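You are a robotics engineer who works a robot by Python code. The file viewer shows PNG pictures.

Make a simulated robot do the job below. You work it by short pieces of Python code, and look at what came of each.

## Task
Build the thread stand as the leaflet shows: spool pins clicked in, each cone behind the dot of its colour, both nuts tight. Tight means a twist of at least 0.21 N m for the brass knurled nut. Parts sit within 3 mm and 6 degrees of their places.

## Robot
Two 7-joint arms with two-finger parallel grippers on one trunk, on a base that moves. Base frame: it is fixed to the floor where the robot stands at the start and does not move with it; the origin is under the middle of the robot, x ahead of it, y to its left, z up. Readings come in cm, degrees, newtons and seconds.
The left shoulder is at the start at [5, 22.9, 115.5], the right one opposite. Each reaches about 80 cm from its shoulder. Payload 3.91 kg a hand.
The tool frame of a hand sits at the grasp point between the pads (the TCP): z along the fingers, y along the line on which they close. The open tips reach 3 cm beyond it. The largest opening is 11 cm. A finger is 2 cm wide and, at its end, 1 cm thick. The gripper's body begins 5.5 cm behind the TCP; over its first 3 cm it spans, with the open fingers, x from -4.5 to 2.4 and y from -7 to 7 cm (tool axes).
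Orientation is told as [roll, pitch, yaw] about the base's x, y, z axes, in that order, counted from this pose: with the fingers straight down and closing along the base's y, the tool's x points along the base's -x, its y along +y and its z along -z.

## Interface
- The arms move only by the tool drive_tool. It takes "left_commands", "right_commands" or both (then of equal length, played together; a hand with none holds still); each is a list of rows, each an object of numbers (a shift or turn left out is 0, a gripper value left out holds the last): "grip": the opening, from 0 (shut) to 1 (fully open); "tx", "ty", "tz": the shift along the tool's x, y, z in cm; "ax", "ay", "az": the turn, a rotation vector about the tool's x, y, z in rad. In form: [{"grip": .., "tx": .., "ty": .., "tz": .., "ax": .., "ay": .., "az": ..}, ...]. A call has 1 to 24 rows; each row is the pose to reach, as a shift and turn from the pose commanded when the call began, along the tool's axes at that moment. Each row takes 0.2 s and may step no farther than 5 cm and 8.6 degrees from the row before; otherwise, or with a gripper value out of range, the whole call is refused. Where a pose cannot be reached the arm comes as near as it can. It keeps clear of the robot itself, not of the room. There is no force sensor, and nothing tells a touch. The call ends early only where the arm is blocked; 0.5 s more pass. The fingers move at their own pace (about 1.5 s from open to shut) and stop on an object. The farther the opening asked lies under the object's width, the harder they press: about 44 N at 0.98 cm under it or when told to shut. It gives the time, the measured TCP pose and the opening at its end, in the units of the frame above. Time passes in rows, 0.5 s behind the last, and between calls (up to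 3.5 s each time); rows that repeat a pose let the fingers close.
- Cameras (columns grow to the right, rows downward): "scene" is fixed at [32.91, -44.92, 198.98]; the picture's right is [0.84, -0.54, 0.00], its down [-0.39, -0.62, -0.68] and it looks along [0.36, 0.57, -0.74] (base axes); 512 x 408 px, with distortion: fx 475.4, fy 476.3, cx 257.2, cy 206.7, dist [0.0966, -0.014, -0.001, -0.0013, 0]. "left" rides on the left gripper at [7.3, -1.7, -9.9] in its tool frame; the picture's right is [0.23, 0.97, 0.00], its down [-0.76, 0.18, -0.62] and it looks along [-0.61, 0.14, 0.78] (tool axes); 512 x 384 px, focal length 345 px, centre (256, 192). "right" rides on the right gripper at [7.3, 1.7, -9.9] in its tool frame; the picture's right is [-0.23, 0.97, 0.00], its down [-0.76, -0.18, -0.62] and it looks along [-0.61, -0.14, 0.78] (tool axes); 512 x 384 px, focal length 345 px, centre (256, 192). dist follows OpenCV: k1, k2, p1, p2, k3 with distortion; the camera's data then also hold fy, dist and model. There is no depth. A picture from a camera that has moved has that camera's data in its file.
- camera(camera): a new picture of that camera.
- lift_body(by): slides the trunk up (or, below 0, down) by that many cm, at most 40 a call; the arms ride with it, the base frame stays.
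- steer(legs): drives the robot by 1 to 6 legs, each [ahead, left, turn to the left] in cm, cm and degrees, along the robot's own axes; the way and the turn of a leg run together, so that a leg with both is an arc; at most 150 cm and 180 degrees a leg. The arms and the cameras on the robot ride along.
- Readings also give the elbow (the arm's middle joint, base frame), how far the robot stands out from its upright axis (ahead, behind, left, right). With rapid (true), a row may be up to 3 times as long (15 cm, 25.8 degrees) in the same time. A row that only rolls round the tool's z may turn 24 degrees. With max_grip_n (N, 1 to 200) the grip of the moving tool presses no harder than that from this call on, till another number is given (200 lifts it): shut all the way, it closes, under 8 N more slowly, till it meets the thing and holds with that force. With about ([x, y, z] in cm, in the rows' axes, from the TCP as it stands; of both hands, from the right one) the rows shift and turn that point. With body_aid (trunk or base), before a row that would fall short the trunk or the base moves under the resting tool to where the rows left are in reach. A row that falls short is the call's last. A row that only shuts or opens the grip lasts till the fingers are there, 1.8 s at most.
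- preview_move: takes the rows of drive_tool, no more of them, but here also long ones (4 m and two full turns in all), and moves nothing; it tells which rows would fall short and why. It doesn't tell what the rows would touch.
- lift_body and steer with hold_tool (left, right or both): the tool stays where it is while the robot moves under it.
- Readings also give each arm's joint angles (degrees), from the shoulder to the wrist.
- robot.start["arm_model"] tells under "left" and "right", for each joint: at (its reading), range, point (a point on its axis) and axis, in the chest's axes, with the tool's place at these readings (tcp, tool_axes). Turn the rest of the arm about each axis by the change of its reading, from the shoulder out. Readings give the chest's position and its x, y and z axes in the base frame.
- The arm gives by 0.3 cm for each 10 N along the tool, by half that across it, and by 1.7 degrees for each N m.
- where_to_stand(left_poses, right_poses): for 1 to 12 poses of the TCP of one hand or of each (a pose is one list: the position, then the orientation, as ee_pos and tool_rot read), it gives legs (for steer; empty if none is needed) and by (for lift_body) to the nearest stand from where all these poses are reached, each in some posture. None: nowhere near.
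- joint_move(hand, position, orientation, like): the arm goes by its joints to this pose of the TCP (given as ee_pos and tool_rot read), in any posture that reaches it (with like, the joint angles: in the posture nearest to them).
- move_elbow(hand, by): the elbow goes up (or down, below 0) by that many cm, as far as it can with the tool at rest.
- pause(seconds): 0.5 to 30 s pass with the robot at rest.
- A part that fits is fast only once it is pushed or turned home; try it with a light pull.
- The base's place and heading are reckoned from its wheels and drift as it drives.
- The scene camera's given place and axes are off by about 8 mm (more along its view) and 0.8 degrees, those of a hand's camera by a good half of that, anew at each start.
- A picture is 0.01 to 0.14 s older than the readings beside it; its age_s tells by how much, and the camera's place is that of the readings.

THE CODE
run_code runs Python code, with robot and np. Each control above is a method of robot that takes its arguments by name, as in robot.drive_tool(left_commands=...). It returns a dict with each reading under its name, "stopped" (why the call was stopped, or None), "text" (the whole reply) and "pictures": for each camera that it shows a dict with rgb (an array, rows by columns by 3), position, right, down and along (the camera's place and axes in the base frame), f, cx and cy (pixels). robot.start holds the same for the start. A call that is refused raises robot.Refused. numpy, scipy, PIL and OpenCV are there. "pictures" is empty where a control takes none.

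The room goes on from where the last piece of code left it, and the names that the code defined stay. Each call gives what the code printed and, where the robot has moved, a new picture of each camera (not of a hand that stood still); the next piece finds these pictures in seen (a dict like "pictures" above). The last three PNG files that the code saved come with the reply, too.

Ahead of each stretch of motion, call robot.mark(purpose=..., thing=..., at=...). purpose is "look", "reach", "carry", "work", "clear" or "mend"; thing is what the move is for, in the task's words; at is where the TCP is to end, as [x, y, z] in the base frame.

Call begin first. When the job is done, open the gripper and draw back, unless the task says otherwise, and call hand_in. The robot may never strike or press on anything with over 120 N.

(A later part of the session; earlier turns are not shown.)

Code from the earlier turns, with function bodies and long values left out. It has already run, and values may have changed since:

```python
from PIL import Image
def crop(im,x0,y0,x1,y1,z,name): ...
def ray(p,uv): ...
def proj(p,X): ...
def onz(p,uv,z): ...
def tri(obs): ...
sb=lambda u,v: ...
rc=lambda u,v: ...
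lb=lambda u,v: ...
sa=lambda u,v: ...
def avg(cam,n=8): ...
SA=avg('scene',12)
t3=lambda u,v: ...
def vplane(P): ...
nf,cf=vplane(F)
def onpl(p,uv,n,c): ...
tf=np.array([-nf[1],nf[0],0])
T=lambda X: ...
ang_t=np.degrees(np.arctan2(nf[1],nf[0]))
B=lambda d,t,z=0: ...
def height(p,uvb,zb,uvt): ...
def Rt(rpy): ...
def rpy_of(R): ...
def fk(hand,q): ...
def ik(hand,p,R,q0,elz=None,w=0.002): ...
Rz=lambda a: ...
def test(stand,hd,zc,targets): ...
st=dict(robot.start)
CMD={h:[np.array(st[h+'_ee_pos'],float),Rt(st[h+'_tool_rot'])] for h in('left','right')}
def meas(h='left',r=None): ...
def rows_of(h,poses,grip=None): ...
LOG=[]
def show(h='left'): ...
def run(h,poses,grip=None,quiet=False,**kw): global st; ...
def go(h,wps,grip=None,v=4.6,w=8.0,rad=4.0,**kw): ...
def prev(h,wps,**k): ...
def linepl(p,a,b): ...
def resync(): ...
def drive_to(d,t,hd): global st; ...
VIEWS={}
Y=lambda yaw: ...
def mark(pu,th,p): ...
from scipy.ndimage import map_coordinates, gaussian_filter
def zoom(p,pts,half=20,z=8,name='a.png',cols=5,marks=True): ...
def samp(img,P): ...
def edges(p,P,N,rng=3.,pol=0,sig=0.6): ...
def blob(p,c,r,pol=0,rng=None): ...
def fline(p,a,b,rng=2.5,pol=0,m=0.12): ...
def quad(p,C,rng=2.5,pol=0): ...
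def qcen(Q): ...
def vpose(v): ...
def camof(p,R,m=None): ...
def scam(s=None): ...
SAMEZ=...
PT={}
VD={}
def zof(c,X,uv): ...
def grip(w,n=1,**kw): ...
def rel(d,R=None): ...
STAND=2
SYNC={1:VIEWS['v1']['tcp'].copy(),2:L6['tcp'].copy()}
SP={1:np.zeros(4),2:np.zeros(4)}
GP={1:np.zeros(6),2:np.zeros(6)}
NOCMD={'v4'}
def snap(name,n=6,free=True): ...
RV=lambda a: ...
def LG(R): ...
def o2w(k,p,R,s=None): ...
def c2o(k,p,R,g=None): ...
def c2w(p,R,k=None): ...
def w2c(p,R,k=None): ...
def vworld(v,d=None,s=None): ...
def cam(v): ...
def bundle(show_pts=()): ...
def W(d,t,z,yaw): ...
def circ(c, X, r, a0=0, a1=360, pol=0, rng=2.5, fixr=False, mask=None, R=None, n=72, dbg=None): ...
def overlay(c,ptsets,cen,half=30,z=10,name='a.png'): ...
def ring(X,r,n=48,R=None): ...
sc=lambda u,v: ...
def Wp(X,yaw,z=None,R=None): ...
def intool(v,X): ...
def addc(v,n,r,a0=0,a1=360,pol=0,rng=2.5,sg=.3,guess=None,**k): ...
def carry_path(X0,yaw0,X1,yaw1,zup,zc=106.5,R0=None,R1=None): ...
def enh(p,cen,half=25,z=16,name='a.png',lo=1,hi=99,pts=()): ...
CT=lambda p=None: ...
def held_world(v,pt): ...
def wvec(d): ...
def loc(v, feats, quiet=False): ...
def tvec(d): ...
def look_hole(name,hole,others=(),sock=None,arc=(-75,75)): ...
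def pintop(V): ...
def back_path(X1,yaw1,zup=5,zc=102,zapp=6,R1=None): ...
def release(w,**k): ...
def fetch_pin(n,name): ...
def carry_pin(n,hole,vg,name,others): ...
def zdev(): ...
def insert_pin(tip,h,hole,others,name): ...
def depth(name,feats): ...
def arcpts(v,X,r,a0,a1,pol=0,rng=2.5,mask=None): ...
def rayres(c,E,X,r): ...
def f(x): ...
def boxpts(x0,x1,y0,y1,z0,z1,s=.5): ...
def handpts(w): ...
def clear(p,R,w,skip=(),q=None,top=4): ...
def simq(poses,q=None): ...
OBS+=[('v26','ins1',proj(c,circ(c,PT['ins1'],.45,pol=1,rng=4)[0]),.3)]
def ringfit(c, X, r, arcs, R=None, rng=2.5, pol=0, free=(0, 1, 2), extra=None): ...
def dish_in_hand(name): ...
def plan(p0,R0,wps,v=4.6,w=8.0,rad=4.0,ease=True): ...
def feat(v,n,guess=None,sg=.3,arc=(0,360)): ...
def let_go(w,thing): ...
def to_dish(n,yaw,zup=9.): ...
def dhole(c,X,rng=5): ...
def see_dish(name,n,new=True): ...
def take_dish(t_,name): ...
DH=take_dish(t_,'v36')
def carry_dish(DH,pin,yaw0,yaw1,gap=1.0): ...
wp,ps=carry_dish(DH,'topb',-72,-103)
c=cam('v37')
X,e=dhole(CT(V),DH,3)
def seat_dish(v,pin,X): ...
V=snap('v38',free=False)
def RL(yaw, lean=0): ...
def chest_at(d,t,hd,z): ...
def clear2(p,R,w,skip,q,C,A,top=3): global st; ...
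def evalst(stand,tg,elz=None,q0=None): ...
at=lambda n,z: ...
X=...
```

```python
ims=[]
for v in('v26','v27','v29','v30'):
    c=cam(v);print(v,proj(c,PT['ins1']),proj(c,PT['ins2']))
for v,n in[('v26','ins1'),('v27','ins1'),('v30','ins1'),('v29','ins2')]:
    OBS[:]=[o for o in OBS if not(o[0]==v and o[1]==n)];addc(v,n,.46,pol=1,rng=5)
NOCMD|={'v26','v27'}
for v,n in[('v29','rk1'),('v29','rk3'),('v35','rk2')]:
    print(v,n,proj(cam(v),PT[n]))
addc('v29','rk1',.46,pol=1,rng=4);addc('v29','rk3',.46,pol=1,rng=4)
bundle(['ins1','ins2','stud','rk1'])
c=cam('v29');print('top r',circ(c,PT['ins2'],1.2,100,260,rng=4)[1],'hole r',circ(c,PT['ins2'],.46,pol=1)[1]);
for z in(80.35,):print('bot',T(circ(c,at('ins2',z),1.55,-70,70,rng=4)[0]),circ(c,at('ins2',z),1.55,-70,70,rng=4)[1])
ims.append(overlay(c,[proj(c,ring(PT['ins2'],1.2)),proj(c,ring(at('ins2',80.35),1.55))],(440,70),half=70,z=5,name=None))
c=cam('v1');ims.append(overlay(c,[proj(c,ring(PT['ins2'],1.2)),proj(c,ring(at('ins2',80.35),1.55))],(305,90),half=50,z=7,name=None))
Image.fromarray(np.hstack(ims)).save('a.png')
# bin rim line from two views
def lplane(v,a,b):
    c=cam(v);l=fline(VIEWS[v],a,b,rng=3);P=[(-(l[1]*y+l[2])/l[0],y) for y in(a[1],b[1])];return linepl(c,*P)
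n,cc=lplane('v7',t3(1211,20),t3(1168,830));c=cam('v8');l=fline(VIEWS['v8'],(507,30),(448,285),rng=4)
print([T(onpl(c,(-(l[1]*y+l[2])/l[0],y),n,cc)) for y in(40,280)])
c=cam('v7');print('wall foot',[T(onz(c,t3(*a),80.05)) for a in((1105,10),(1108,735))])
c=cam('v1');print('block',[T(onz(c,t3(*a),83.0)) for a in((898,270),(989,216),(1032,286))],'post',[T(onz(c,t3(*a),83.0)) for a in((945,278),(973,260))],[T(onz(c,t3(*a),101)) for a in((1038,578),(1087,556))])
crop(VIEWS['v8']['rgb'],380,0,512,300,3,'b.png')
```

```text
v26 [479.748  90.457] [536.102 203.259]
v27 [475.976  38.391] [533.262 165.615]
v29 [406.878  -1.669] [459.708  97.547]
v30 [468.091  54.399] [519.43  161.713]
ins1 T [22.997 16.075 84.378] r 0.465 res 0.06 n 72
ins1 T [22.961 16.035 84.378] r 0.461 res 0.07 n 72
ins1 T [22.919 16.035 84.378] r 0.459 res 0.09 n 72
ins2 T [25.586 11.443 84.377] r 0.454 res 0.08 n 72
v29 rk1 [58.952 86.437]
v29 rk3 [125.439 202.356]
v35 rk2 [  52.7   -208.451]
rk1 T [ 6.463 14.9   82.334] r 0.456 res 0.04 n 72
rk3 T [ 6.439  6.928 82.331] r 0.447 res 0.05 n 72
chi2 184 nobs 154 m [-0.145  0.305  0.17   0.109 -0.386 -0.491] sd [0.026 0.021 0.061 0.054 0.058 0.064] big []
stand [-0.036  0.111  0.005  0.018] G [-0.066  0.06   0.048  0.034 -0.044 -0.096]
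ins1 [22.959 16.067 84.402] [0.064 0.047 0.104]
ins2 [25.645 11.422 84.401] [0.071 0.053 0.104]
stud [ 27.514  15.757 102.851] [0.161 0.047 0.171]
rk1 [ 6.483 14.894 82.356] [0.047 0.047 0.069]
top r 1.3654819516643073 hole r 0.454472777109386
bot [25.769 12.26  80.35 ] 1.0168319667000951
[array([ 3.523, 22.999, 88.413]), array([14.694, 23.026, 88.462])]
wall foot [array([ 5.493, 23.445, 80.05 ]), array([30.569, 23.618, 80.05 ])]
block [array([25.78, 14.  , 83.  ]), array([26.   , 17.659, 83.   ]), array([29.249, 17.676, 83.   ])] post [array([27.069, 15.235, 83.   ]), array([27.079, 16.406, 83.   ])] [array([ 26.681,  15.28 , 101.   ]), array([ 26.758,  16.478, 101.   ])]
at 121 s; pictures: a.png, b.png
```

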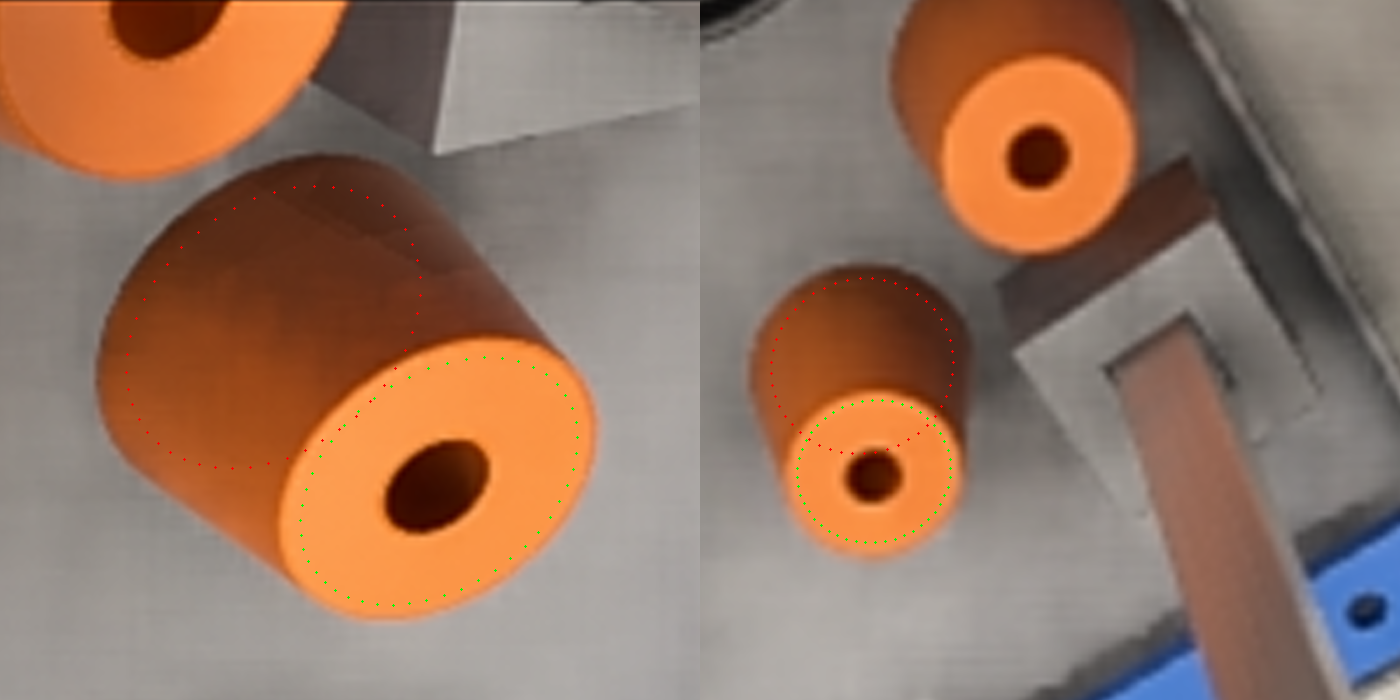

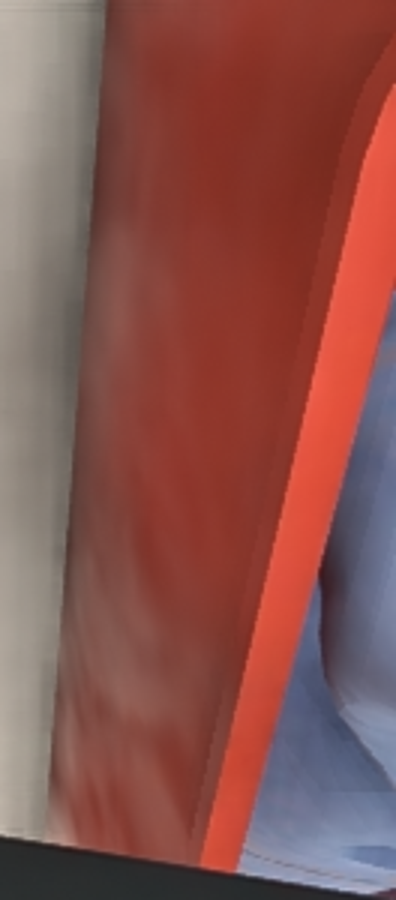

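```python
OB={}
def cyl(X,r0,r1,z0,z1):
    X=np.array(X[:2],float)
    def f(P,Tt):
        r=np.interp(P[:,2],[z0,z1],[r0,r1]);dr=np.linalg.norm(P[:,:2]-X,axis=1)-r;dz=P[:,2]-z1
        return np.where((dr<0)&(dz<0),np.maximum(dr,dz),np.hypot(np.maximum(dr,0),np.maximum(dz,0)))
    return f
def box(lo,hi):
    lo=np.array(lo,float);hi=np.array(hi,float)
    def f(P,Tt):
        q=np.maximum(lo-Tt,Tt-hi);return np.linalg.norm(np.maximum(q,0),axis=1)+np.minimum(q.max(1),0)
    return f
def sq(d,t,h,z):return box((d-h,t-h,70),(d+h,t+h,z))
OB['postL']=sq(27.5,15.8,.7,103);OB['blockL']=sq(27.6,15.8,1.9,83.1);OB['postR']=sq(27.2,-19.3,.8,103);OB['blockR']=sq(27.4,-19.3,2.,83.1)
for n in('blue','red','yellow','white'):OB[n]=cyl(PT['s_'+n],2.9,2.15,80.3,89.7);OB[n+'_t']=cyl(PT['s_'+n],1,1,80,91.7)
PT['ins4']=PT['s_ins4'].copy()
for n in('ins1','ins2','ins3','ins4'):OB[n]=cyl(PT[n],1.9,1.38,80.35,84.4)
for n in('nut1','nut2'):OB[n]=cyl(PT['s_'+n],1.4,1.4,80,82)
for i in(3,4):PT[f'dish{i}']=PT[f'dish{i}_'];OB[f'dish{i}']=cyl(PT[f'dish{i}'],3.75,3.75,80,81.7)
OB['bin']=box((1,23,80),(31,94,88.7));OB['cloth']=box((4,28,80),(28,92,95));OB['shelf']=box((33.3,-70,133.7),(70,130,140));OB['strip']=box((34.5,-45,132.5),(38.5,130,140))
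OB['rack']=box((4.4,1,80),(8.5,17,82.5));OB['bar']=box((32.3,-20.6,80),(34.6,17.8,82.7));OB['floor']=box((-1,-70,70),(70,105,80.35))
def handpts(w):
    P={'fing':np.vstack([boxpts(-1,1,w/2,w/2+1.0,.6,3.1,.34),boxpts(-1.1,1.1,w/2,w/2+1.6,-5.5,.7)])};P['fing']=np.vstack([P['fing'],P['fing']*[1,-1,1]])
    P['body']=np.vstack([boxpts(-2.4,2.4,-6.4,6.4,-10.5,-5.5),boxpts(-4.6,-2.4,-2,2,-9.5,-5.5)])
    P['cam']=np.vstack([boxpts(5.6,9.8,-3.5,.3,-12.6,-8.2),boxpts(2.4,6,-2,.5,-13.5,-11)])
    P['wrist']=np.vstack([ring([0,0,z],3.8,24) for z in np.arange(-15,-10,1.)]+[ring([0,0,z],4.8,24) for z in np.arange(-22.5,-15,1.)])
    return P
HP={}
def clear(p,R,w,skip=(),q=None,top=4,CA=None):
    if w not in HP:HP[w]=handpts(w)
    parts={k:(p+P@R.T,0) for k,P in HP[w].items()};out=[]
    if q is not None:
        C,A=CA or (np.array(st['chest position']),np.array(st['chest axes']).T);pts=C+fk('left',q)[2]@A.T
        u=np.linspace(0,1,25)[:,None];parts['fore']=(pts[3]*(1-u)+pts[5]*u,4.3);parts['upper']=(pts[1]*(1-u)+pts[3]*u,5.)
    for k,(P,rr) in parts.items():
        Tt=np.stack([P@nf-cf,P@tf,P[:,2]],1)
        for n,f in OB.items():
            if n in skip or n[:-2] in skip:continue
            out.append((round(float(f(P,Tt).min()-rr),1),k,n))
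    return sorted(out)[:top]
def gpose(n,yaw,lean,dep=1.7,xo=0.):
    R=RL(yaw,lean);return at(n,84.4-dep)-R@[xo,0,3.0],R
for n,sk in(('ins1',[]),('ins2',['ins1']),('ins2',[]),('ins3',[]),('ins4',[])):
    res=[]
    for yaw in range(-180,180,10):
        for lean in(0,15,22,30):
            X,R=gpose(n,yaw,lean);c_=clear(X,R,4.0,[n,'dish3','dish4','floor']+sk,None,3);res.append((c_[0][0],yaw,lean,c_))
    print(n,sk)
    for r in sorted(res,reverse=True)[:7]:print('  ',r[1:])
```

```text
ins1 []
   (-10, 15, [(1.1, 'fing', 'ins2'), (1.4, 'fing', 'blockL'), (1.5, 'body', 'postL')])
   (-10, 22, [(1.0, 'body', 'bin'), (1.2, 'fing', 'ins2'), (1.5, 'fing', 'blockL')])
   (-20, 22, [(1.0, 'body', 'bin'), (1.1, 'fing', 'blockL'), (1.6, 'fing', 'ins2')])
   (-20, 15, [(1.0, 'fing', 'blockL'), (1.2, 'body', 'postL'), (1.6, 'body', 'bin')])
   (0, 22, [(0.8, 'fing', 'ins2'), (1.1, 'body', 'bin'), (1.8, 'fing', 'blockL')])
   (0, 15, [(0.8, 'fing', 'ins2'), (1.6, 'body', 'postL'), (1.7, 'body', 'bin')])
   (20, 30, [(0.7, 'fing', 'ins2'), (0.9, 'fing', 'blockL'), (2.4, 'fing', 'postL')])
ins2 ['ins1']
   (80, 30, [(1.9, 'fing', 'blockL'), (3.1, 'fing', 'postL'), (3.6, 'fing', 'bar')])
   (80, 22, [(1.9, 'fing', 'blockL'), (2.7, 'body', 'postL'), (3.1, 'fing', 'postL')])
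   (70, 30, [(1.9, 'fing', 'blockL'), (3.5, 'fing', 'bar'), (3.5, 'fing', 'postL')])
   (70, 22, [(1.8, 'fing', 'blockL'), (2.8, 'body', 'postL'), (3.4, 'fing', 'postL')])
   (90, 30, [(1.6, 'fing', 'blockL'), (2.8, 'fing', 'postL'), (3.4, 'fing', 'bar')])
   (80, 15, [(1.6, 'body', 'postL'), (1.8, 'fing', 'blockL'), (3.0, 'fing', 'postL')])
   (70, 15, [(1.6, 'body', 'postL'), (1.8, 'fing', 'blockL'), (3.4, 'fing', 'postL')])
ins2 []
   (80, 30, [(1.7, 'fing', 'ins1'), (1.9, 'fing', 'blockL'), (3.1, 'fing', 'postL')])
   (90, 30, [(1.6, 'fing', 'blockL'), (2.2, 'fing', 'ins1'), (2.8, 'fing', 'postL')])
   (80, 22, [(1.6, 'fing', 'ins1'), (1.9, 'fing', 'blockL'), (2.7, 'body', 'postL')])
   (80, 15, [(1.6, 'body', 'postL'), (1.6, 'fing', 'ins1'), (1.8, 'fing', 'blockL')])
   (90, 22, [(1.5, 'fing', 'blockL'), (2.1, 'fing', 'ins1'), (2.6, 'body', 'postL')])
   (90, 15, [(1.4, 'body', 'postL'), (1.5, 'fing', 'blockL'), (2.1, 'fing', 'ins1')])
   (70, 30, [(1.2, 'fing', 'ins1'), (1.9, 'fing', 'blockL'), (3.5, 'fing', 'bar')])
ins3 []
   (30, 30, [(0.8, 'body', 'yellow_t'), (0.9, 'fing', 'blockR'), (1.1, 'body', 'yellow')])
   (40, 30, [(0.6, 'fing', 'blockR'), (1.1, 'fing', 'nut2'), (1.6, 'fing', 'yellow')])
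   (40, 22, [(0.5, 'fing', 'blockR'), (0.9, 'body', 'yellow_t'), (1.1, 'fing', 'nut2')])
   (50, 30, [(0.3, 'fing', 'blockR'), (0.7, 'fing', 'nut2'), (1.4, 'fing', 'postR')])
   (50, 22, [(0.3, 'fing', 'blockR'), (0.7, 'fing', 'nut2'), (1.3, 'fing', 'postR')])
   (40, 15, [(0.3, 'body', 'yellow_t'), (0.5, 'fing', 'blockR'), (1.1, 'fing', 'nut2')])
   (90, 30, [(0.2, 'fing', 'blockR'), (0.6, 'fing', 'postR'), (0.9, 'fing', 'nut2')])
ins4 []
   (130, 22, [(1.6, 'fing', 'nut1'), (1.7, 'fing', 'red'), (3.0, 'body', 'yellow')])
   (130, 15, [(1.6, 'fing', 'nut1'), (1.7, 'fing', 'red'), (2.8, 'body', 'red_t')])
   (-50, 0, [(1.6, 'body', 'red'), (1.6, 'fing', 'nut1'), (1.6, 'fing', 'red')])
   (130, 30, [(1.5, 'fing', 'nut1'), (1.8, 'fing', 'red'), (3.0, 'body', 'yellow')])
   (130, 0, [(1.5, 'body', 'red'), (1.5, 'body', 'red_t'), (1.6, 'fing', 'nut1')])
   (140, 30, [(1.4, 'fing', 'red'), (1.9, 'fing', 'nut1'), (2.0, 'body', 'yellow')])
   (40, 30, [(1.4, 'fing', 'nut1'), (1.4, 'fing', 'red'), (3.1, 'fing', 'red_t')])
at 121 s; pictures: none, as the robot has not moved
```

```python
def evalst(stand,tg,elz=None,q0=None,top=2):
    C,A=chest_at(*stand);q=np.array(st['left_joint angles'],float) if q0 is None else q0
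    for n,X,R,w,skip in tg:
        best=None
        for j7 in(q[6],-120,0,120):
            qq=q.copy();qq[6]=j7;r=ik('left',A.T@(X-C),A.T@R,qq,elz=None if elz is None else elz-C[2],w=.003)
            if best is None or r[1]<best[1]-.05:best=r
        q,e=best;P=C+fk('left',q)[2]@A.T
        print(n,q.round(0),'e%.1f'%e,'reach %.1f'%np.linalg.norm(P[5]-P[1]),'elb',T(P[3]).round(0),clear(X,R,w,skip+['floor'],q,top,(C,A)))
def ppose(k,yaw,lean,z,dep=1.7):
    R=RL(yaw,lean);return at('0h'+k,z)-R@[0,0,3.0],R
DS=['dish3','dish4']
tg=[('dish3',at('dish3',83.8),Y(-52),9,['dish3']),('->w',at('0hw',85),Y(-103),9,[]),('dish4',at('dish4',83.8),Y(-70),9,DS),('->r',at('0hr',85),Y(-103),9,[]),
('H1',*gpose('ins1',-10,22),4,DS+['ins1']),('->y',*ppose('y',30,22,84.3),4,[]),('H2',*gpose('ins2',40,22),4,DS+['ins1','ins2']),('H2b',*gpose('ins2',60,22),4,DS+['ins1','ins2']),('->b',*ppose('b',30,22,84.3),4,[])]
for stand,elz in[((-21.4,42,-65,115.4),122),((-21.4,42,-65,115.4),None),((-21.4,42,-65,121),126)]:
    print(stand,elz);evalst(stand,tg,elz)
```

```text
(-21.4, 42, -65, 115.4) 122
dish3 [ 102.   10. -145.   65.  131.  -52.   47.] e0.0 reach 53.6 elb [ 18.  21. 120.] [(1.2, 'body', 'blue'), (1.3, 'fing', 'dish4')]
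->w [  61.  114. -109.   66.  125.  -55.  -99.] e0.0 reach 53.3 elb [ 24.  68. 120.] [(11.4, 'upper', 'strip'), (11.6, 'body', 'bin')]
dish4 [ 103.   24. -145.   69.  126.  -52.   21.] e0.0 reach 52.4 elb [ 24.  26. 120.] [(1.0, 'fing', 'bar'), (3.4, 'fore', 'postL')]
->r [  60.  114. -101.   81.  112.  -55.  -80.] e0.0 reach 49.1 elb [ 24.  68. 121.] [(9.8, 'body', 'bin'), (10.2, 'fing', 'bin')]
H1 [ 106.   47. -135.  118.   64.  -69.  133.] e0.0 reach 34.8 elb [ 30.  37. 120.] [(1.0, 'body', 'bin'), (1.2, 'fing', 'ins2')]
->y [  72.  121. -122.   56.  119.  -38.   22.] e0.0 reach 55.8 elb [ 20.  72. 119.] [(10.3, 'cam', 'bin'), (11.7, 'cam', 'cloth')]
H2 [ 106.   30. -139.   89.   98.  -70.  156.] e0.0 reach 46.4 elb [ 26.  29. 122.] [(0.7, 'fing', 'blockL'), (2.2, 'body', 'postL')]
H2b [ 106.   27. -143.   81.  111.  -71.  166.] e0.0 reach 48.9 elb [ 25.  28. 122.] [(1.5, 'fing', 'blockL'), (2.7, 'body', 'postL')]
->b [  66.  125. -112.   77.   96.  -38.   50.] e0.0 reach 50.1 elb [ 19.  72. 121.] [(8.6, 'cam', 'bin'), (9.9, 'cam', 'cloth')]
(-21.4, 42, -65, 115.4) None
dish3 [  88.   21. -112.   65.   98.  -69.   56.] e0.0 reach 53.7 elb [ 22.  24. 113.] [(1.2, 'body', 'blue'), (1.3, 'fing', 'dish4')]
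->w [  88.  118. -113.   66.  102.  -68.  -93.] e0.0 reach 53.3 elb [ 21.  71. 115.] [(11.6, 'body', 'bin'), (11.9, 'fore', 'cloth')]
dish4 [  88.   35. -111.   69.   96.  -69.   28.] e0.0 reach 52.4 elb [ 27.  30. 114.] [(0.2, 'fore', 'postL'), (1.0, 'fing', 'bar')]
->r [  84.  117. -110.   81.   97.  -66.  -77.] e0.0 reach 49.1 elb [ 22.  71. 116.] [(9.8, 'body', 'bin'), (10.2, 'fing', 'bin')]
H1 [ 68.  57. -89. 118.  52. -91. 119.] e0.0 reach 34.8 elb [ 31.  42. 109.] [(1.0, 'body', 'bin'), (1.2, 'fing', 'ins2')]
->y [  17.  106. -121.   56.   27.   30.  158.] e0.0 reach 55.8 elb [ 28.  63. 122.] [(7.7, 'upper', 'strip'), (8.1, 'upper', 'shelf')]
H2 [  85.   41. -105.   89.   77.  -92.  155.] e0.0 reach 46.4 elb [ 29.  33. 113.] [(0.7, 'fing', 'blockL'), (1.0, 'fore', 'postL')]
H2b [  83.   39. -102.   81.   83.  -94.  168.] e0.0 reach 48.9 elb [ 28.  32. 112.] [(0.1, 'fore', 'postL'), (1.5, 'fing', 'blockL')]
->b [  82.  129. -111.   77.   84.  -49.   50.] e0.0 reach 50.1 elb [ 17.  74. 117.] [(8.6, 'cam', 'bin'), (9.9, 'cam', 'cloth')]
(-21.4, 42, -65, 121) 126
dish3 [  94.    8. -145.   58.  130.  -49.   46.] e0.0 reach 55.2 elb [ 17.  21. 121.] [(1.2, 'body', 'blue'), (1.3, 'fing', 'dish4')]
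->w [  65.  106. -123.   60.  134.  -48. -104.] e0.0 reach 54.8 elb [ 26.  66. 123.] [(7.8, 'upper', 'strip'), (8.0, 'upper', 'shelf')]
dish4 [  95.   22. -145.   63.  126.  -48.   19.] e0.0 reach 54.0 elb [ 23.  25. 122.] [(1.0, 'fing', 'bar'), (4.2, 'fore', 'postL')]
->r [  61.  108. -112.   75.  117.  -46.  -83.] e0.0 reach 50.7 elb [ 26.  66. 124.] [(7.2, 'upper', 'strip'), (7.3, 'upper', 'shelf')]
H1 [ 101.   41. -141.  113.   59.  -62.  139.] e0.0 reach 37.1 elb [ 29.  34. 124.] [(1.0, 'body', 'bin'), (1.2, 'fing', 'ins2')]
->y [  46.  101. -144.   49.   20.   27.  162.] e0.0 reach 57.1 elb [ 27.  64. 123.] [(6.8, 'upper', 'strip'), (7.2, 'upper', 'shelf')]
H2 [ 101.   25. -145.   83.   99.  -62.  157.] e0.0 reach 48.2 elb [ 24.  26. 125.] [(0.7, 'fing', 'blockL'), (2.2, 'body', 'postL')]
H2b [  99.   24. -145.   76.  110.  -65.  166.] e0.0 reach 50.6 elb [ 24.  26. 124.] [(1.5, 'fing', 'blockL'), (2.7, 'body', 'postL')]
->b [  67.  118. -124.   72.  102.  -28.   50.] e0.0 reach 51.6 elb [ 22.  70. 125.] [(8.6, 'cam', 'bin'), (9.5, 'upper', 'shelf')]
at 121 s; pictures: none, as the robot has not moved
```

```python
def newstand():
    global STAND
    k0=STAND;STAND+=1;SYNC[STAND]=np.array(st['left_ee_pos'],float)
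    s=SP[k0].copy();s[:3]=o2w(k0,SYNC[STAND],np.eye(3))[0]-SYNC[STAND];SP[STAND]=s;GP[STAND]=np.zeros(6)
def step_to(d,t,hd):
    global st
    x,y,h=st['robot x, y, heading'];G=B(d,t);th=np.radians(hd+ang_t-h)
    if abs(th)<np.radians(.8):th=0.
    D=(Rz(-h)@(G-[x,y,0]))[:2]
    V=np.eye(2) if abs(th)<1e-4 else np.array([[np.sin(th),-(1-np.cos(th))],[1-np.cos(th),np.sin(th)]])/th
    a=np.linalg.solve(V,D)
    st=robot.steer(legs=[[float(a[0]),float(a[1]),float(np.degrees(th))]]);LOG.append(st);resync();newstand()
    print('base',T(np.array([*st['robot x, y, heading'][:2],0])),st['robot x, y, heading'][2]-ang_t,st['stopped']);show()
def chk(ps,w,skip=(),n=3):
    Q=simq(ps);cs=[clear(*c2w(p,R),w,list(skip)+['floor'],q,1)[0] for (p,R),q in zip(ps,Q)]
    print(len(ps),'rows; end q',Q[-1].round(0),'min room',sorted(zip(cs,range(len(cs))))[:n]);return Q
p,R=c2w(*CMD['left'])
wp=[w2c(p+[0,0,9],R),W(33,50,101.5,-85),W(15.9,25,101.5,-60),W(15.9,8.3,98,-52)]
ps=plan(*CMD['left'],wp,v=4.95,w=8.3,rad=7);chk(ps,9.2)
let_go(8.8,'dish')
mark('reach','dish',at('dish3',86.3));run('left',ps,9.2)
step_to(-21.4,42,-65)
V=snap('v39');crop(V['rgb'],0,0,512,290,3,'a.png')
```

```text
21 rows; end q [ 89.  25. -86.  69.  88. -93.  57.] min room [((2.8, 'fing', 'cloth'), 8), ((3.0, 'fing', 'cloth'), 15), ((3.3, 'fing', 'cloth'), 7)]
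left t 125.8 pos [76.   22.16 97.92] rpy [0.1, 0.0, -42.0] w 9.16 dev [-0.286  0.139 -0.08 ] q [ 89.  25. -85.  70.  88. -94.  57.] elbT [ 24.  37. 115.] stop None
base [-21.09   42.222   0.   ] -64.97193286445074 None
left t 127.3 pos [78.18 11.17 97.88] rpy [-0.1, -0.3, -42.1] w 9.16 dev [0. 0. 0.] q [ 89.  26. -85.  70.  88. -94.  57.] elbT [ 24.  26. 115.] stop None
at 127 s; pictures: scene, right, left, a.png
```

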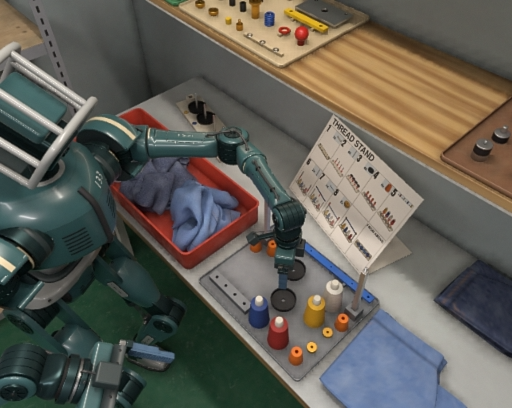

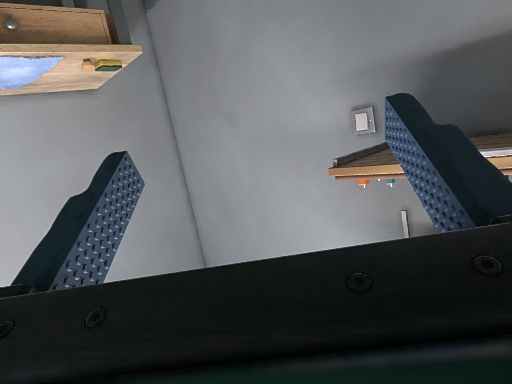

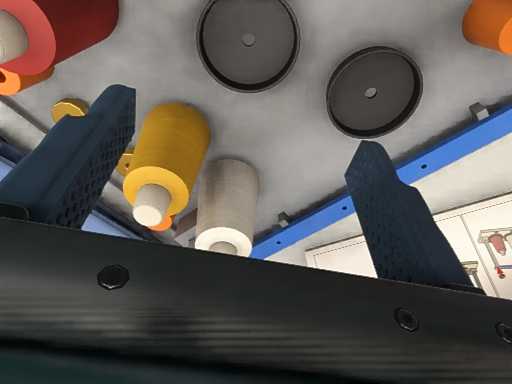

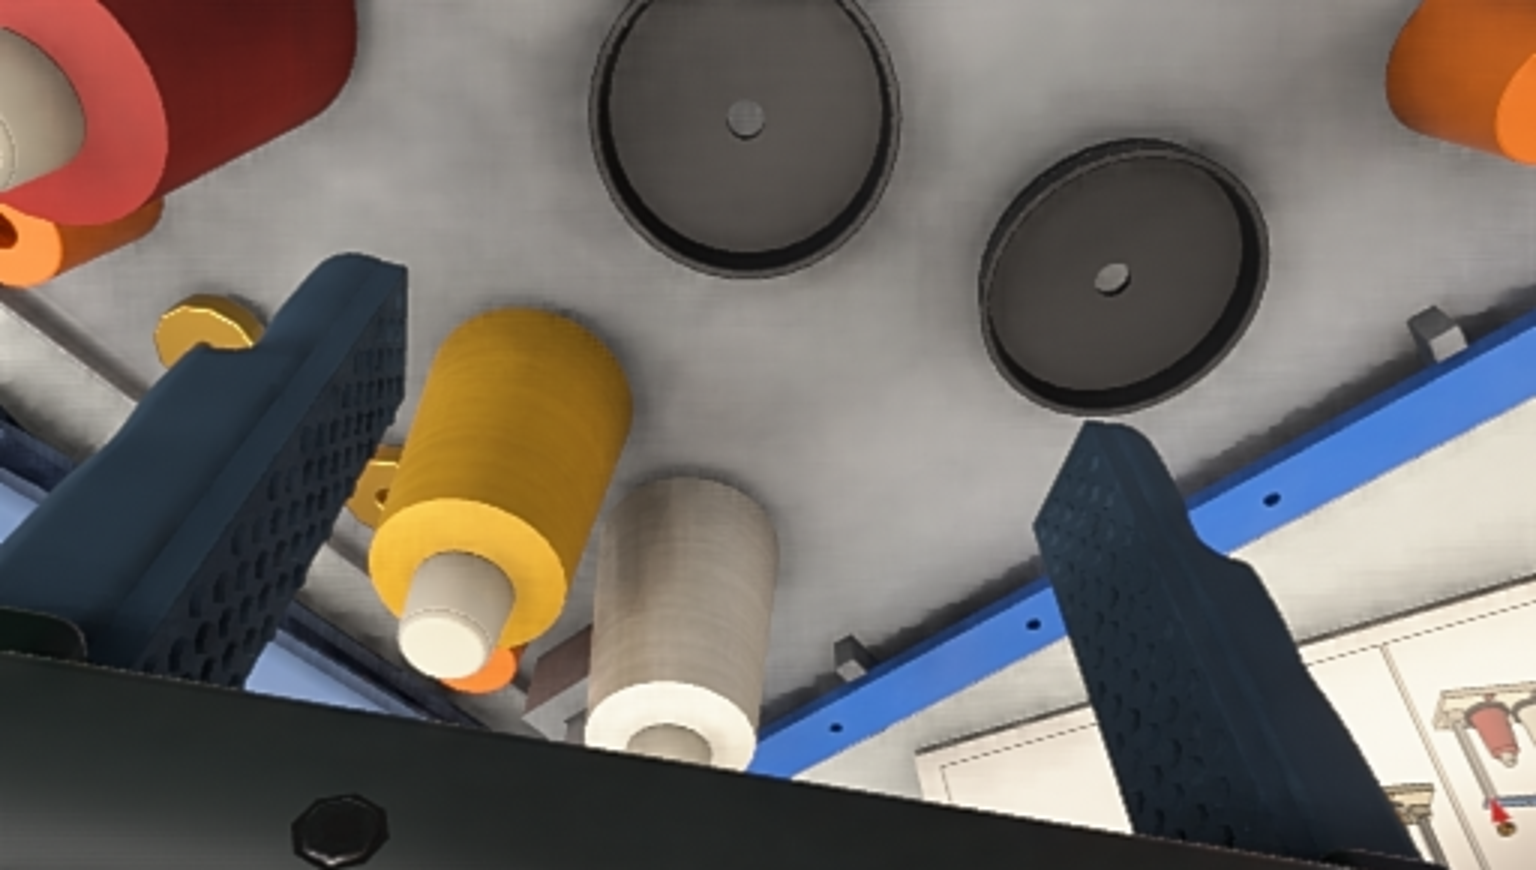

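```python
for i in(3,4):
    PT[f'D{i}']=PT[f'dish{i}_'].copy()
    for v in('v35','v39'):
        c=cam(v);X,e=dhole(c,PT[f'D{i}'],5);OBS.append((v,f'D{i}',proj(c,X),.3));print(v,i,T(X),e)
SAMEZ.append(['D3','D4'])
for n,uv in[('b2',t3(1272,499)),('b3',t3(1033,624)),('b4',t3(836,728))]:OBS.append(('v39',n,blob(V,uv,2.4,1,1.5)[0],.35))
c=cam('v39');PT['Yt']=PT['s_yellow'].copy();X,r,e,n=circ(c,onz(c,t3(445,645),91.5),.85,rng=3);print(T(X),r,e)
OBS+=[('v39','Yt',proj(c,X),.6),('S','Yt',np.array(sb(635,594)),.6)];SAMEZ.append(['Yt','blue'])
bundle(['D3','D4','b2','b3','b4','Yt','blue'])
c=cam('v39')
Xb,rb,e,n=circ(c,at('Yt',80.4),2.8,-70,70,rng=5);print('bottom',T(Xb),rb,e)
for z in(89.2,89.5,89.8):
    Xs,rs,e,n=circ(c,at('Yt',z),2.15,-110,110,rng=5);print('shoulder',T(Xs),rs,e)
Xw,rw,e,n=circ(c,at('s_white',80.4),2.8,-70,70,rng=5,pol=0);print('white bottom',T(Xw),rw,e)
Xw,rw,e,n=circ(c,at('s_white',89.5),2.15,-100,100,rng=5);print('white shoulder',T(Xw),rw,e)
Xr,rw,e,n=circ(c,at('s_red',89.5),2.15,90,170,rng=6,fixr=True);print('red shoulder',T(Xr),rw,e)
c23=cam('v23');print('blue',[ (T(a[0]),a[1]) for a in[circ(c23,at('blue',80.4),2.8,-70,70,rng=5),circ(c23,at('blue',89.5),2.15,-100,60,rng=6)]])
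overlay(c,[proj(c,ring(at('Yt',80.4),rb)),proj(c,ring(at('Yt',89.5),2.15)),proj(c,ring(PT['Yt'],.9)),proj(c,ring(at('s_nut1',81.6),1.3)),proj(c,ring(at('s_red',89.5),2.15))],(125,125),half=125,z=4)
```

```text
v35 3 [15.877 -2.973 80.83 ] 0.09234934306175095
v39 3 [15.872 -3.118 80.83 ] 0.1323887282638845
v35 4 [25.237  2.162 80.83 ] 0.09050448621876474
v39 4 [25.266  2.048 80.83 ] 0.07687369129951607
[ 17.994 -12.996  91.5  ] 0.9112626168737556 0.10525114645458959
chi2 191 nobs 163 m [-0.143  0.304  0.17   0.105 -0.39  -0.49 ] sd [0.026 0.02  0.061 0.054 0.058 0.064] big []
stand [-0.002  0.174  0.001 -0.046] G [0.032 0.047 0.094 0.064 0.019 0.017]
D3 [15.926 -3.087 80.682] [0.077 0.097 0.132]
D4 [25.381  2.093 80.683] [0.105 0.061 0.131]
b2 [33.541  2.62  82.452] [0.107 0.065 0.119]
b3 [33.541 -5.372 82.451] [0.114 0.077 0.119]
b4 [ 33.51  -13.347  82.452] [0.124 0.098 0.119]
Yt [ 18.004 -12.951  91.485] [0.103 0.115 0.112]
blue [ 6.793 -2.783 91.487] [0.06  0.087 0.111]
bottom [ 18.171 -13.224  80.4  ] 2.9885073218983345 0.060084265050606045
shoulder [ 17.996 -12.872  89.2  ] 2.2490338144400503 0.06563543504238233
shoulder [ 17.875 -12.629  89.5  ] 2.2125465048378152 0.0655225247765432
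shoulder [ 17.755 -12.386  89.8  ] 2.176058746222301 0.06540663860819719
white bottom [ 25.479 -13.666  80.4  ] 3.299594404156587 0.2620874935734168
white shoulder [ 24.842 -12.75   89.5  ] 2.230507979370417 0.09536324414398192
red shoulder [  6.429 -10.566  89.5  ] 2.15 nan
blue [(array([ 7.028, -3.071, 80.4  ]), np.float64(3.029907375192511)), (array([ 6.518, -2.57 , 89.5  ]), np.float64(2.149302280827363))]
at 127 s; pictures: a.png
```

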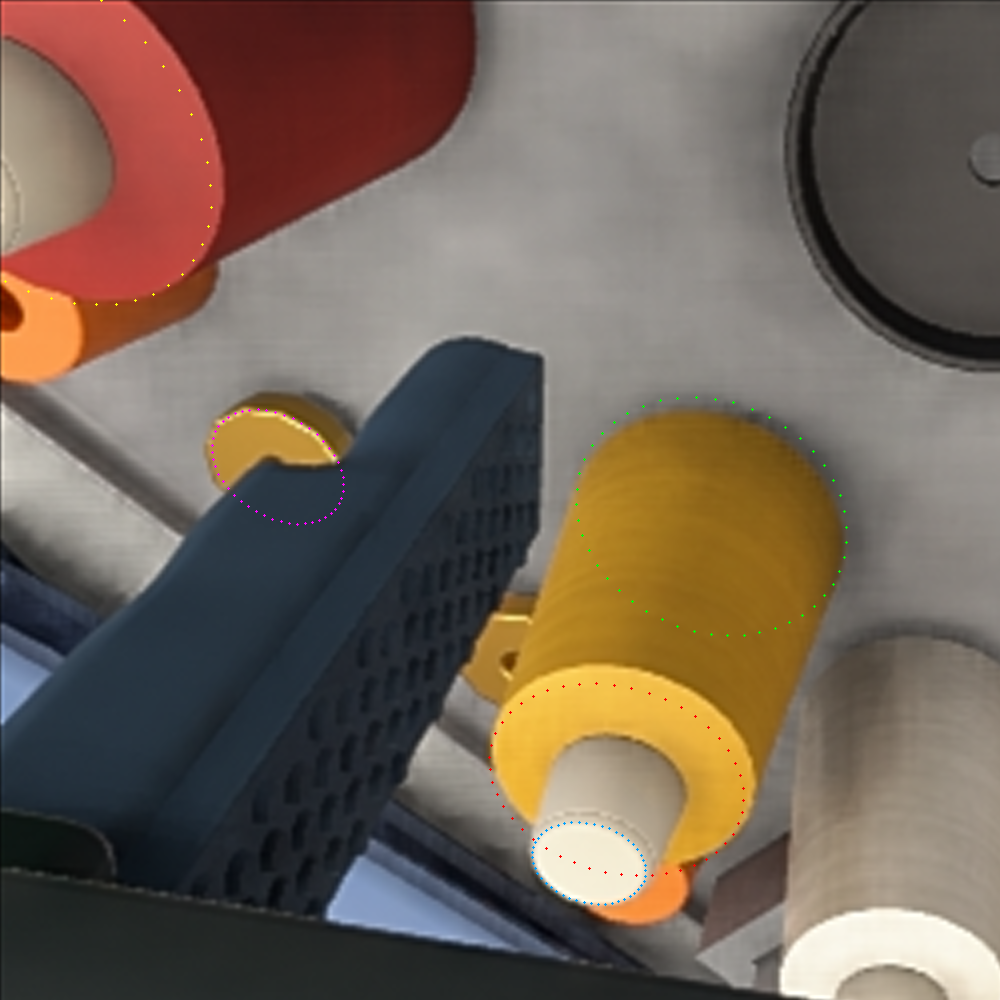

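```python
PT['s_yellow']=PT['Yt'].copy();PT['s_white']=np.array([*Xw[:2],91.5])+B(.15,-.3)-B(0,0);PT['s_blue']=PT['blue'].copy();PT['s_red']=PT['s_red']+B(.1,.1)-B(0,0)
for n in('blue','red','yellow','white'):OB[n]=cyl(PT['s_'+n],3.0,2.25,80.3,89.2);OB[n+'_t']=cyl(PT['s_'+n],1.1,1.1,80,91.55)
for i in(3,4):OB[f'dish{i}']=cyl(PT[f'D{i}'],3.75,3.75,80,81.7)
for yaw in(-45,-52,-58):print(yaw,clear(at('D3',83.8),Y(yaw),9,['dish3','floor']))
mark('reach','dish',at('D3',86.3))
st=robot.move_elbow(hand='left',by=9);LOG.append(st);show()
```

```text
-45 [(1.5, 'fing', 'dish4'), (1.7, 'cam', 'blue_t'), (2.0, 'body', 'blue'), (2.8, 'cam', 'blue')]
-52 [(1.3, 'body', 'blue'), (1.4, 'fing', 'dish4'), (2.1, 'fing', 'blue'), (2.4, 'body', 'blue_t')]
-58 [(0.7, 'body', 'blue'), (1.5, 'fing', 'blue'), (1.5, 'fing', 'dish4'), (1.8, 'body', 'blue_t')]
left t 128.6 pos [78.16 11.12 97.92] rpy [-0.1, -0.3, -42.1] w 9.16 dev [-0.02 -0.05  0.04] q [ 108.   22. -120.   70.  114.  -75.   54.] elbT [ 22.  26. 124.] stop None
at 129 s; pictures: scene
```

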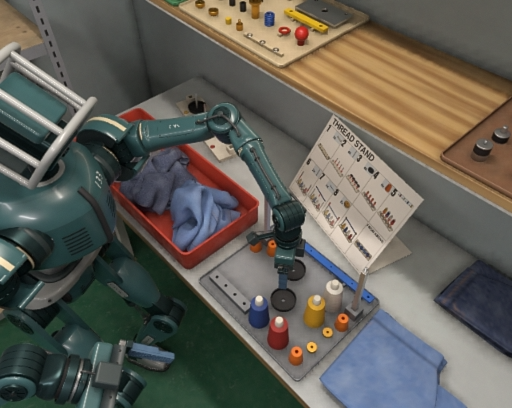

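```python
def see_dish(name,n,new=True):
    if new:snap(name)
    c=cam(name);Xh,e=dhole(c,at(n,80.68));t_=intool(name,Xh);print(T(Xh),e,t_)
    overlay(c,[proj(c,ring([Xh[0],Xh[1],81.6],3.72,90)),proj(c,ring(Xh,.46))],(250,125),half=125,z=3);return t_
def take_dish(t_,name):
    d=tvec([t_[0],t_[1],0]);dz=t_[2]-3.12
    mark('reach','dish',CMD['left'][0]+d-[0,0,dz])
    run('left',[rel(d-[0,0,dz*.5]),rel(d-[0,0,dz*.9]),rel(d-[0,0,dz])],[9.,8.7,8.4],quiet=True)
    grip(0,max_grip_n=30)
    V=snap(name,free=False);X,e=dhole(CT(V),[0,0,3.12]);print('in hand',X,e);return X
ps=plan(*CMD['left'],[Wp(at('D3',94),-48),Wp(at('D3',86.3),-48)],v=3.5);chk(ps+[Wp(at('D3',83.8),-48)],9,['dish3'])
run('left',ps,9.0)
t_=see_dish('v40','D3')
```

```text
7 rows; end q [  93.   17. -125.   64.  110.  -62.   57.] min room [((1.5, 'fing', 'dish4'), 6), ((2.1, 'fing', 'dish4'), 5), ((2.4, 'fing', 'dish4'), 4)]
left t 130.1 pos [78.16 10.86 86.26] rpy [0.1, 0.0, -37.8] w 9.02 dev [0.023 0.066 0.055] q [  96.   19. -123.   66.  110.  -65.   58.] elbT [ 22.  24. 117.] stop None
[15.974 -2.984 80.68 ] 0.09738048884108402 [-0.022  0.004  5.628]
at 130 s; pictures: scene, left, a.png
```

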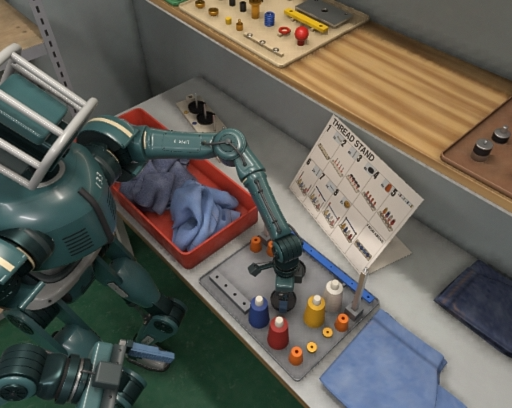

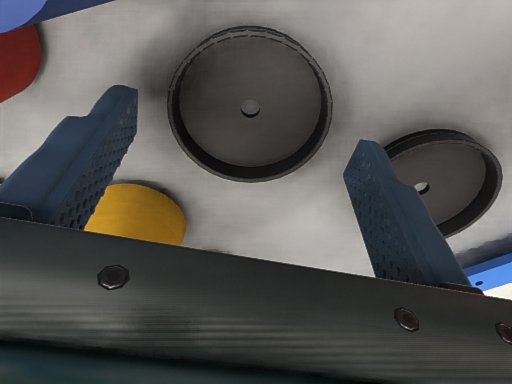

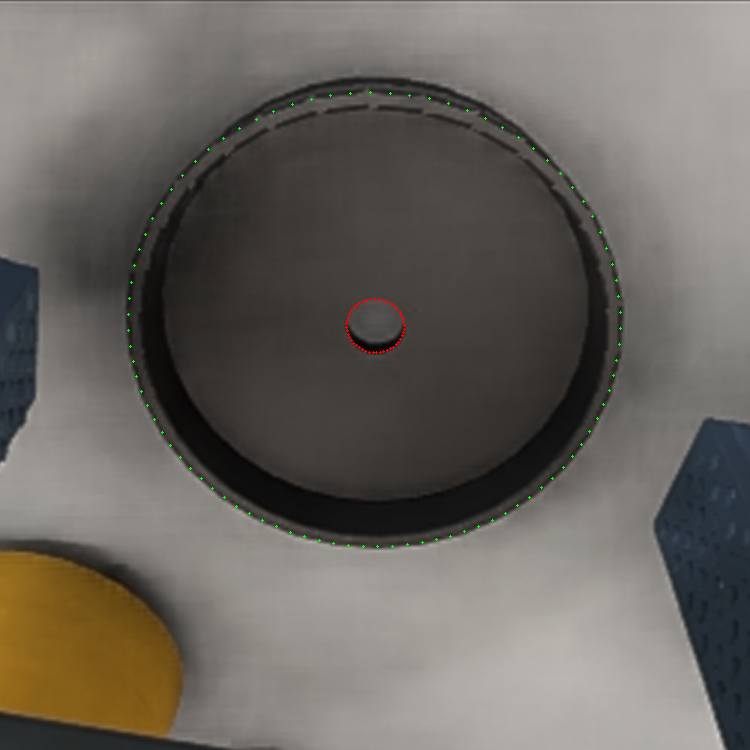

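```python
DH=take_dish(t_,'v41');OB.pop('dish3')
def carry_dish(DH,pin,yaw0,yaw1,gap=1.0,via=None):
    tgt=PT[pin]+[0,0,gap+.33]-Y(yaw1)@DH;b=T(tgt);a=T(c2w(*CMD['left'])[0])
    wp=[rel([0,0,11]),via or W(15,17,101,yaw0),W(b[0]-16,b[1]-21,101.5,yaw1),Wp(tgt+[0,0,5],yaw1),Wp(tgt,yaw1)]
    ps=plan(*CMD['left'],wp,v=4.95,w=8.3,rad=6);Q=chk(ps,7.5,n=5)
    C,A=np.array(st['chest position']),np.array(st['chest axes']).T;print([T(C+A@fk('left',q)[2][3]).round(0) for q in Q[::3]])
    return wp,ps
wp,ps=carry_dish(DH,'topw',-48,-103)
```

```text
left t 132.3 pos [78.18 10.84 83.76] rpy [0.0, 0.0, -37.8] w 7.21 dev [0.023 0.056 0.063] q [  94.   17. -125.   63.  110.  -62.   57.] elbT [ 21.  23. 116.] stop None
in hand [ 0.061 -0.003  3.12 ] 0.11620300717662553
23 rows; end q [112. 124. -97.  71.  75. -97. -92.] min room [((2.4, 'upper', 'strip'), 6), ((2.6, 'fing', 'dish4'), 0), ((2.9, 'upper', 'strip'), 7), ((3.1, 'fing', 'cloth'), 8), ((3.1, 'fing', 'cloth'), 9)]
[array([ 21.,  24., 118.]), array([ 25.,  29., 125.]), array([ 29.,  41., 127.]), array([ 31.,  57., 118.]), array([ 24.,  67., 108.]), array([ 18.,  72., 108.]), array([ 18.,  73., 110.]), array([ 20.,  72., 109.])]
at 132 s; pictures: scene, left
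```

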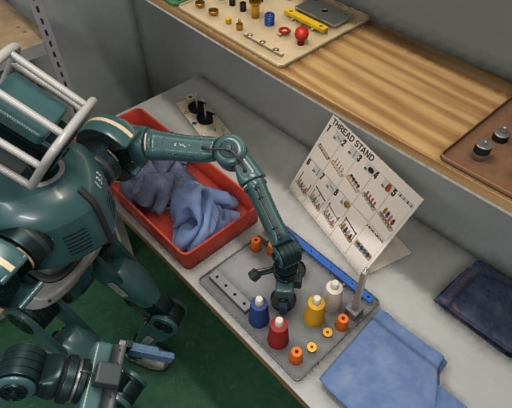

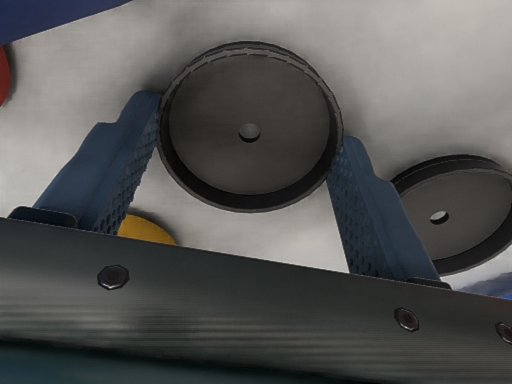

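```python
def carry_dish(DH,pin,yaw0,yaw1,gap=1.0,up=10.5,v1=(15.5,15,96.5)):
    tgt=PT[pin]+[0,0,gap+.33]-Y(yaw1)@DH;b=T(tgt)
    wp=[rel([0,0,up]),W(*v1,yaw0),W(23,30,100.5,yaw0*.6+yaw1*.4),W(b[0]-14,b[1]-19,100.5,yaw1),Wp(tgt+[0,0,4.5],yaw1),Wp(tgt,yaw1)]
    ps=plan(*CMD['left'],wp,v=4.95,w=8.3,rad=6);Q=chk(ps,7.5,n=6)
    C,A=np.array(st['chest position']),np.array(st['chest axes']).T;print([T(C+A@fk('left',q)[2][3]).round(0) for q in Q[4:12]])
    return wp,ps
wp,ps=carry_dish(DH,'topw',-48,-103)
```

```text
22 rows; end q [114. 124. -97.  71.  73. -98. -92.] min room [((1.4, 'fing', 'cloth'), 8), ((2.1, 'fing', 'cloth'), 9), ((2.4, 'fing', 'cloth'), 10), ((2.4, 'fing', 'cloth'), 11), ((2.4, 'fing', 'cloth'), 12), ((2.6, 'fing', 'cloth'), 13)]
[array([ 27.,  34., 125.]), array([ 29.,  38., 126.]), array([ 30.,  43., 125.]), array([ 31.,  48., 123.]), array([ 31.,  54., 120.]), array([ 30.,  59., 115.]), array([ 28.,  63., 110.]), array([ 25.,  66., 108.])]
at 132 s; pictures: none, as the robot has not moved
```

```python
Sc=dict(scam(),rgb=SA['rgb'])
def ncc_height(cA,cB,zs,drng,trng,step=.25,win=9):
    d,t=np.meshgrid(np.arange(*drng,step),np.arange(*trng,step));best=np.full(d.shape,-1.);bz=np.zeros(d.shape)
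    from scipy.ndimage import uniform_filter as uf
    for z in zs:
        P=((d+cf)[...,None]*nf+t[...,None]*tf);P[...,2]=z;I=[];ok=True
        for c in(cA,cB):
            uv=proj(c,P);ok=ok&(uv[...,0]>0)&(uv[...,0]<511)&(uv[...,1]>0)&(uv[...,1]<(400 if 'dist' in c else 280))
            I.append(samp(gaussian_filter(c['rgb'].astype(float),(0,0,0) if 'dist' in c else (2,2,0)),uv).mean(-1))
        a,b=I;ma,mb=uf(a,win),uf(b,win);n=(uf(a*b,win)-ma*mb)/np.sqrt((uf(a*a,win)-ma*ma+9)*(uf(b*b,win)-mb*mb+9));n[~ok]=-1
        m=n>best;best[m]=n[m];bz[m]=z
    return d,t,bz,best
for v,dr,tr in[('v7',(6,28),(25,40)),('v5',(18,30),(50,90))]:
    d_,t_2,bz,be=ncc_height(Sc,cam(v),np.arange(81,99,.5),dr,tr,win=17)
    m=be>.8;print(v,m.sum(),np.percentile(bz[m],[10,50,75,90,97]) if m.sum() else None, np.histogram(bz[m],np.arange(81,100,1))[0])
c=cam('v7');pts=[proj(c,onz(Sc,t3(590,558),z)) for z in range(86,99,2)];print(np.array(pts).round(0),[T(onz(Sc,t3(590,558),z)).round(0) for z in(88,92,96)])
crop(SA['rgb'],150,165,260,260,8,'a.png')
```

```text
v7 948 [82.  85.5 86.5 87.5 88. ] [ 93 195  74  59  94 242 146  42   1   2   0   0   0   0   0   0   0   0]
v5 856 [85.  85.5 88.  88.  95. ] [  0  54   0  19 381   0 182 154   0   0   0   0   0  16  50   0   0   0]
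[[668. 201.]
 [676. 211.]
 [684. 224.]
 [694. 238.]
 [707. 256.]
 [722. 277.]
 [741. 305.]] [array([22., 44., 88.]), array([20., 40., 92.]), array([18., 37., 96.])]
at 132 s; pictures: a.png
```

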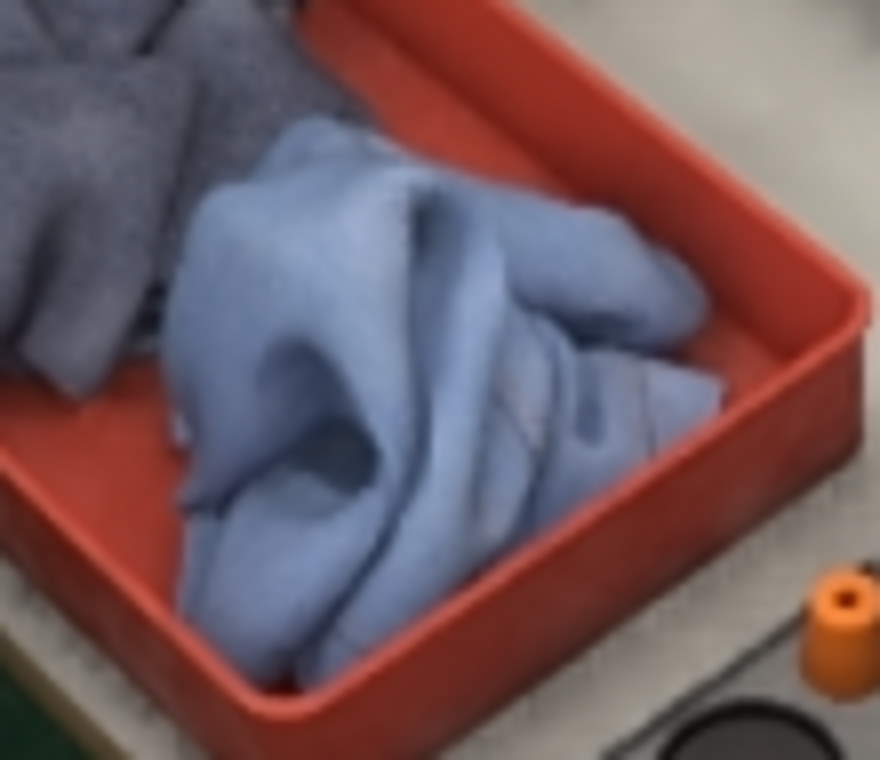

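```python
OB['cloth']=box((4,28,80),(28,92,93))
mark('carry','dish',wp[-1][0]);run('left',ps,0)
V=snap('v42',10);c=cam('v42');print([(n,proj(c,PT[n])) for n in('topr','0dw','0dr','0sock')])
feat('v42','0dw');feat('v42','topr')
bundle()
X,e=dhole(CT(V),DH,3);print('dish hole',X,e,'pin in tool',intool('v42',PT['topw']),VD['v42'])
```

```text
left t 137.1 pos [98.21 86.74 93.5 ] rpy [-0.1, 0.0, -92.9] w 7.21 dev [0.015 0.124 0.286] q [ 96. 123. -96.  71.  87. -88. -90.] elbT [ 20.  72. 114.] stop None
[('topr', array([219.499, 239.472])), ('0dw', array([170.207,  44.969])), ('0dr', array([161.793, 154.37 ])), ('0sock', array([213.296, 239.364]))]
0dw T [44.491 69.2   81.519] r 0.938 res 0.09 n 72
topr T [47.447 60.117 88.989] r 0.000 res 0.09 n 70
chi2 209 nobs 165 m [-0.148  0.309  0.175  0.122 -0.384 -0.495] sd [0.026 0.02  0.061 0.053 0.057 0.063] big []
stand [ 0.043  0.049 -0.004  0.084] G [ 0.028  0.099  0.107  0.1    0.077 -0.015]
dish hole [ 0.056 -0.004  3.12 ] 0.10435550197659159 pin in tool [0.071 0.1   4.489] [ 0.009 -0.042 -0.034  0.007  0.007  0.106]
at 137 s; pictures: scene, left
```

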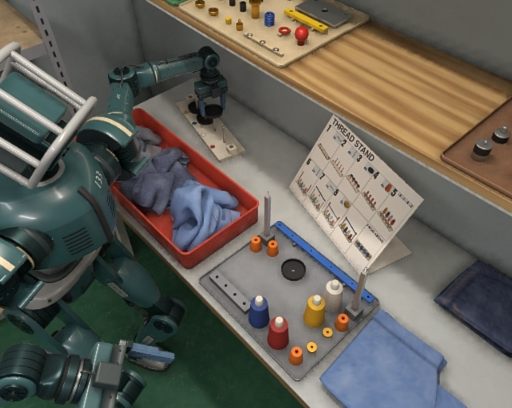

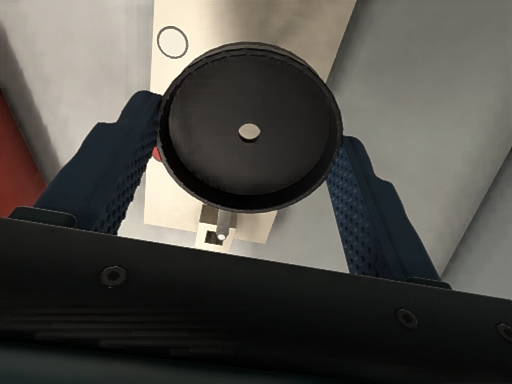

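```python
V=VIEWS['v42'];X_,r=addc('v42','topr',.22,pol=-1,rng=1.5,guess=(220.7,236.6))
bundle();print('pin in tool',intool('v42',PT['topw']),VD['v42'],'hole',X)
c=cam('v42');overlay(c,[proj(c,ring(PT['topr'],.22,16))],(220,236),half=16,z=12)
```

```text
topr T [47.451 60.324 89.037] r 0.213 res 0.06 n 72
chi2 198 nobs 165 m [-0.146  0.305  0.174  0.104 -0.389 -0.491] sd [0.026 0.02  0.061 0.053 0.057 0.063] big []
stand [0.011 0.06  0.006 0.068] G [ 0.028  0.098  0.115  0.118  0.057 -0.014]
pin in tool [0.078 0.11  4.557] [ 0.001 -0.042  0.011  0.011 -0.021  0.071] hole [ 0.056 -0.004  3.12 ]
at 137 s; pictures: a.png
```

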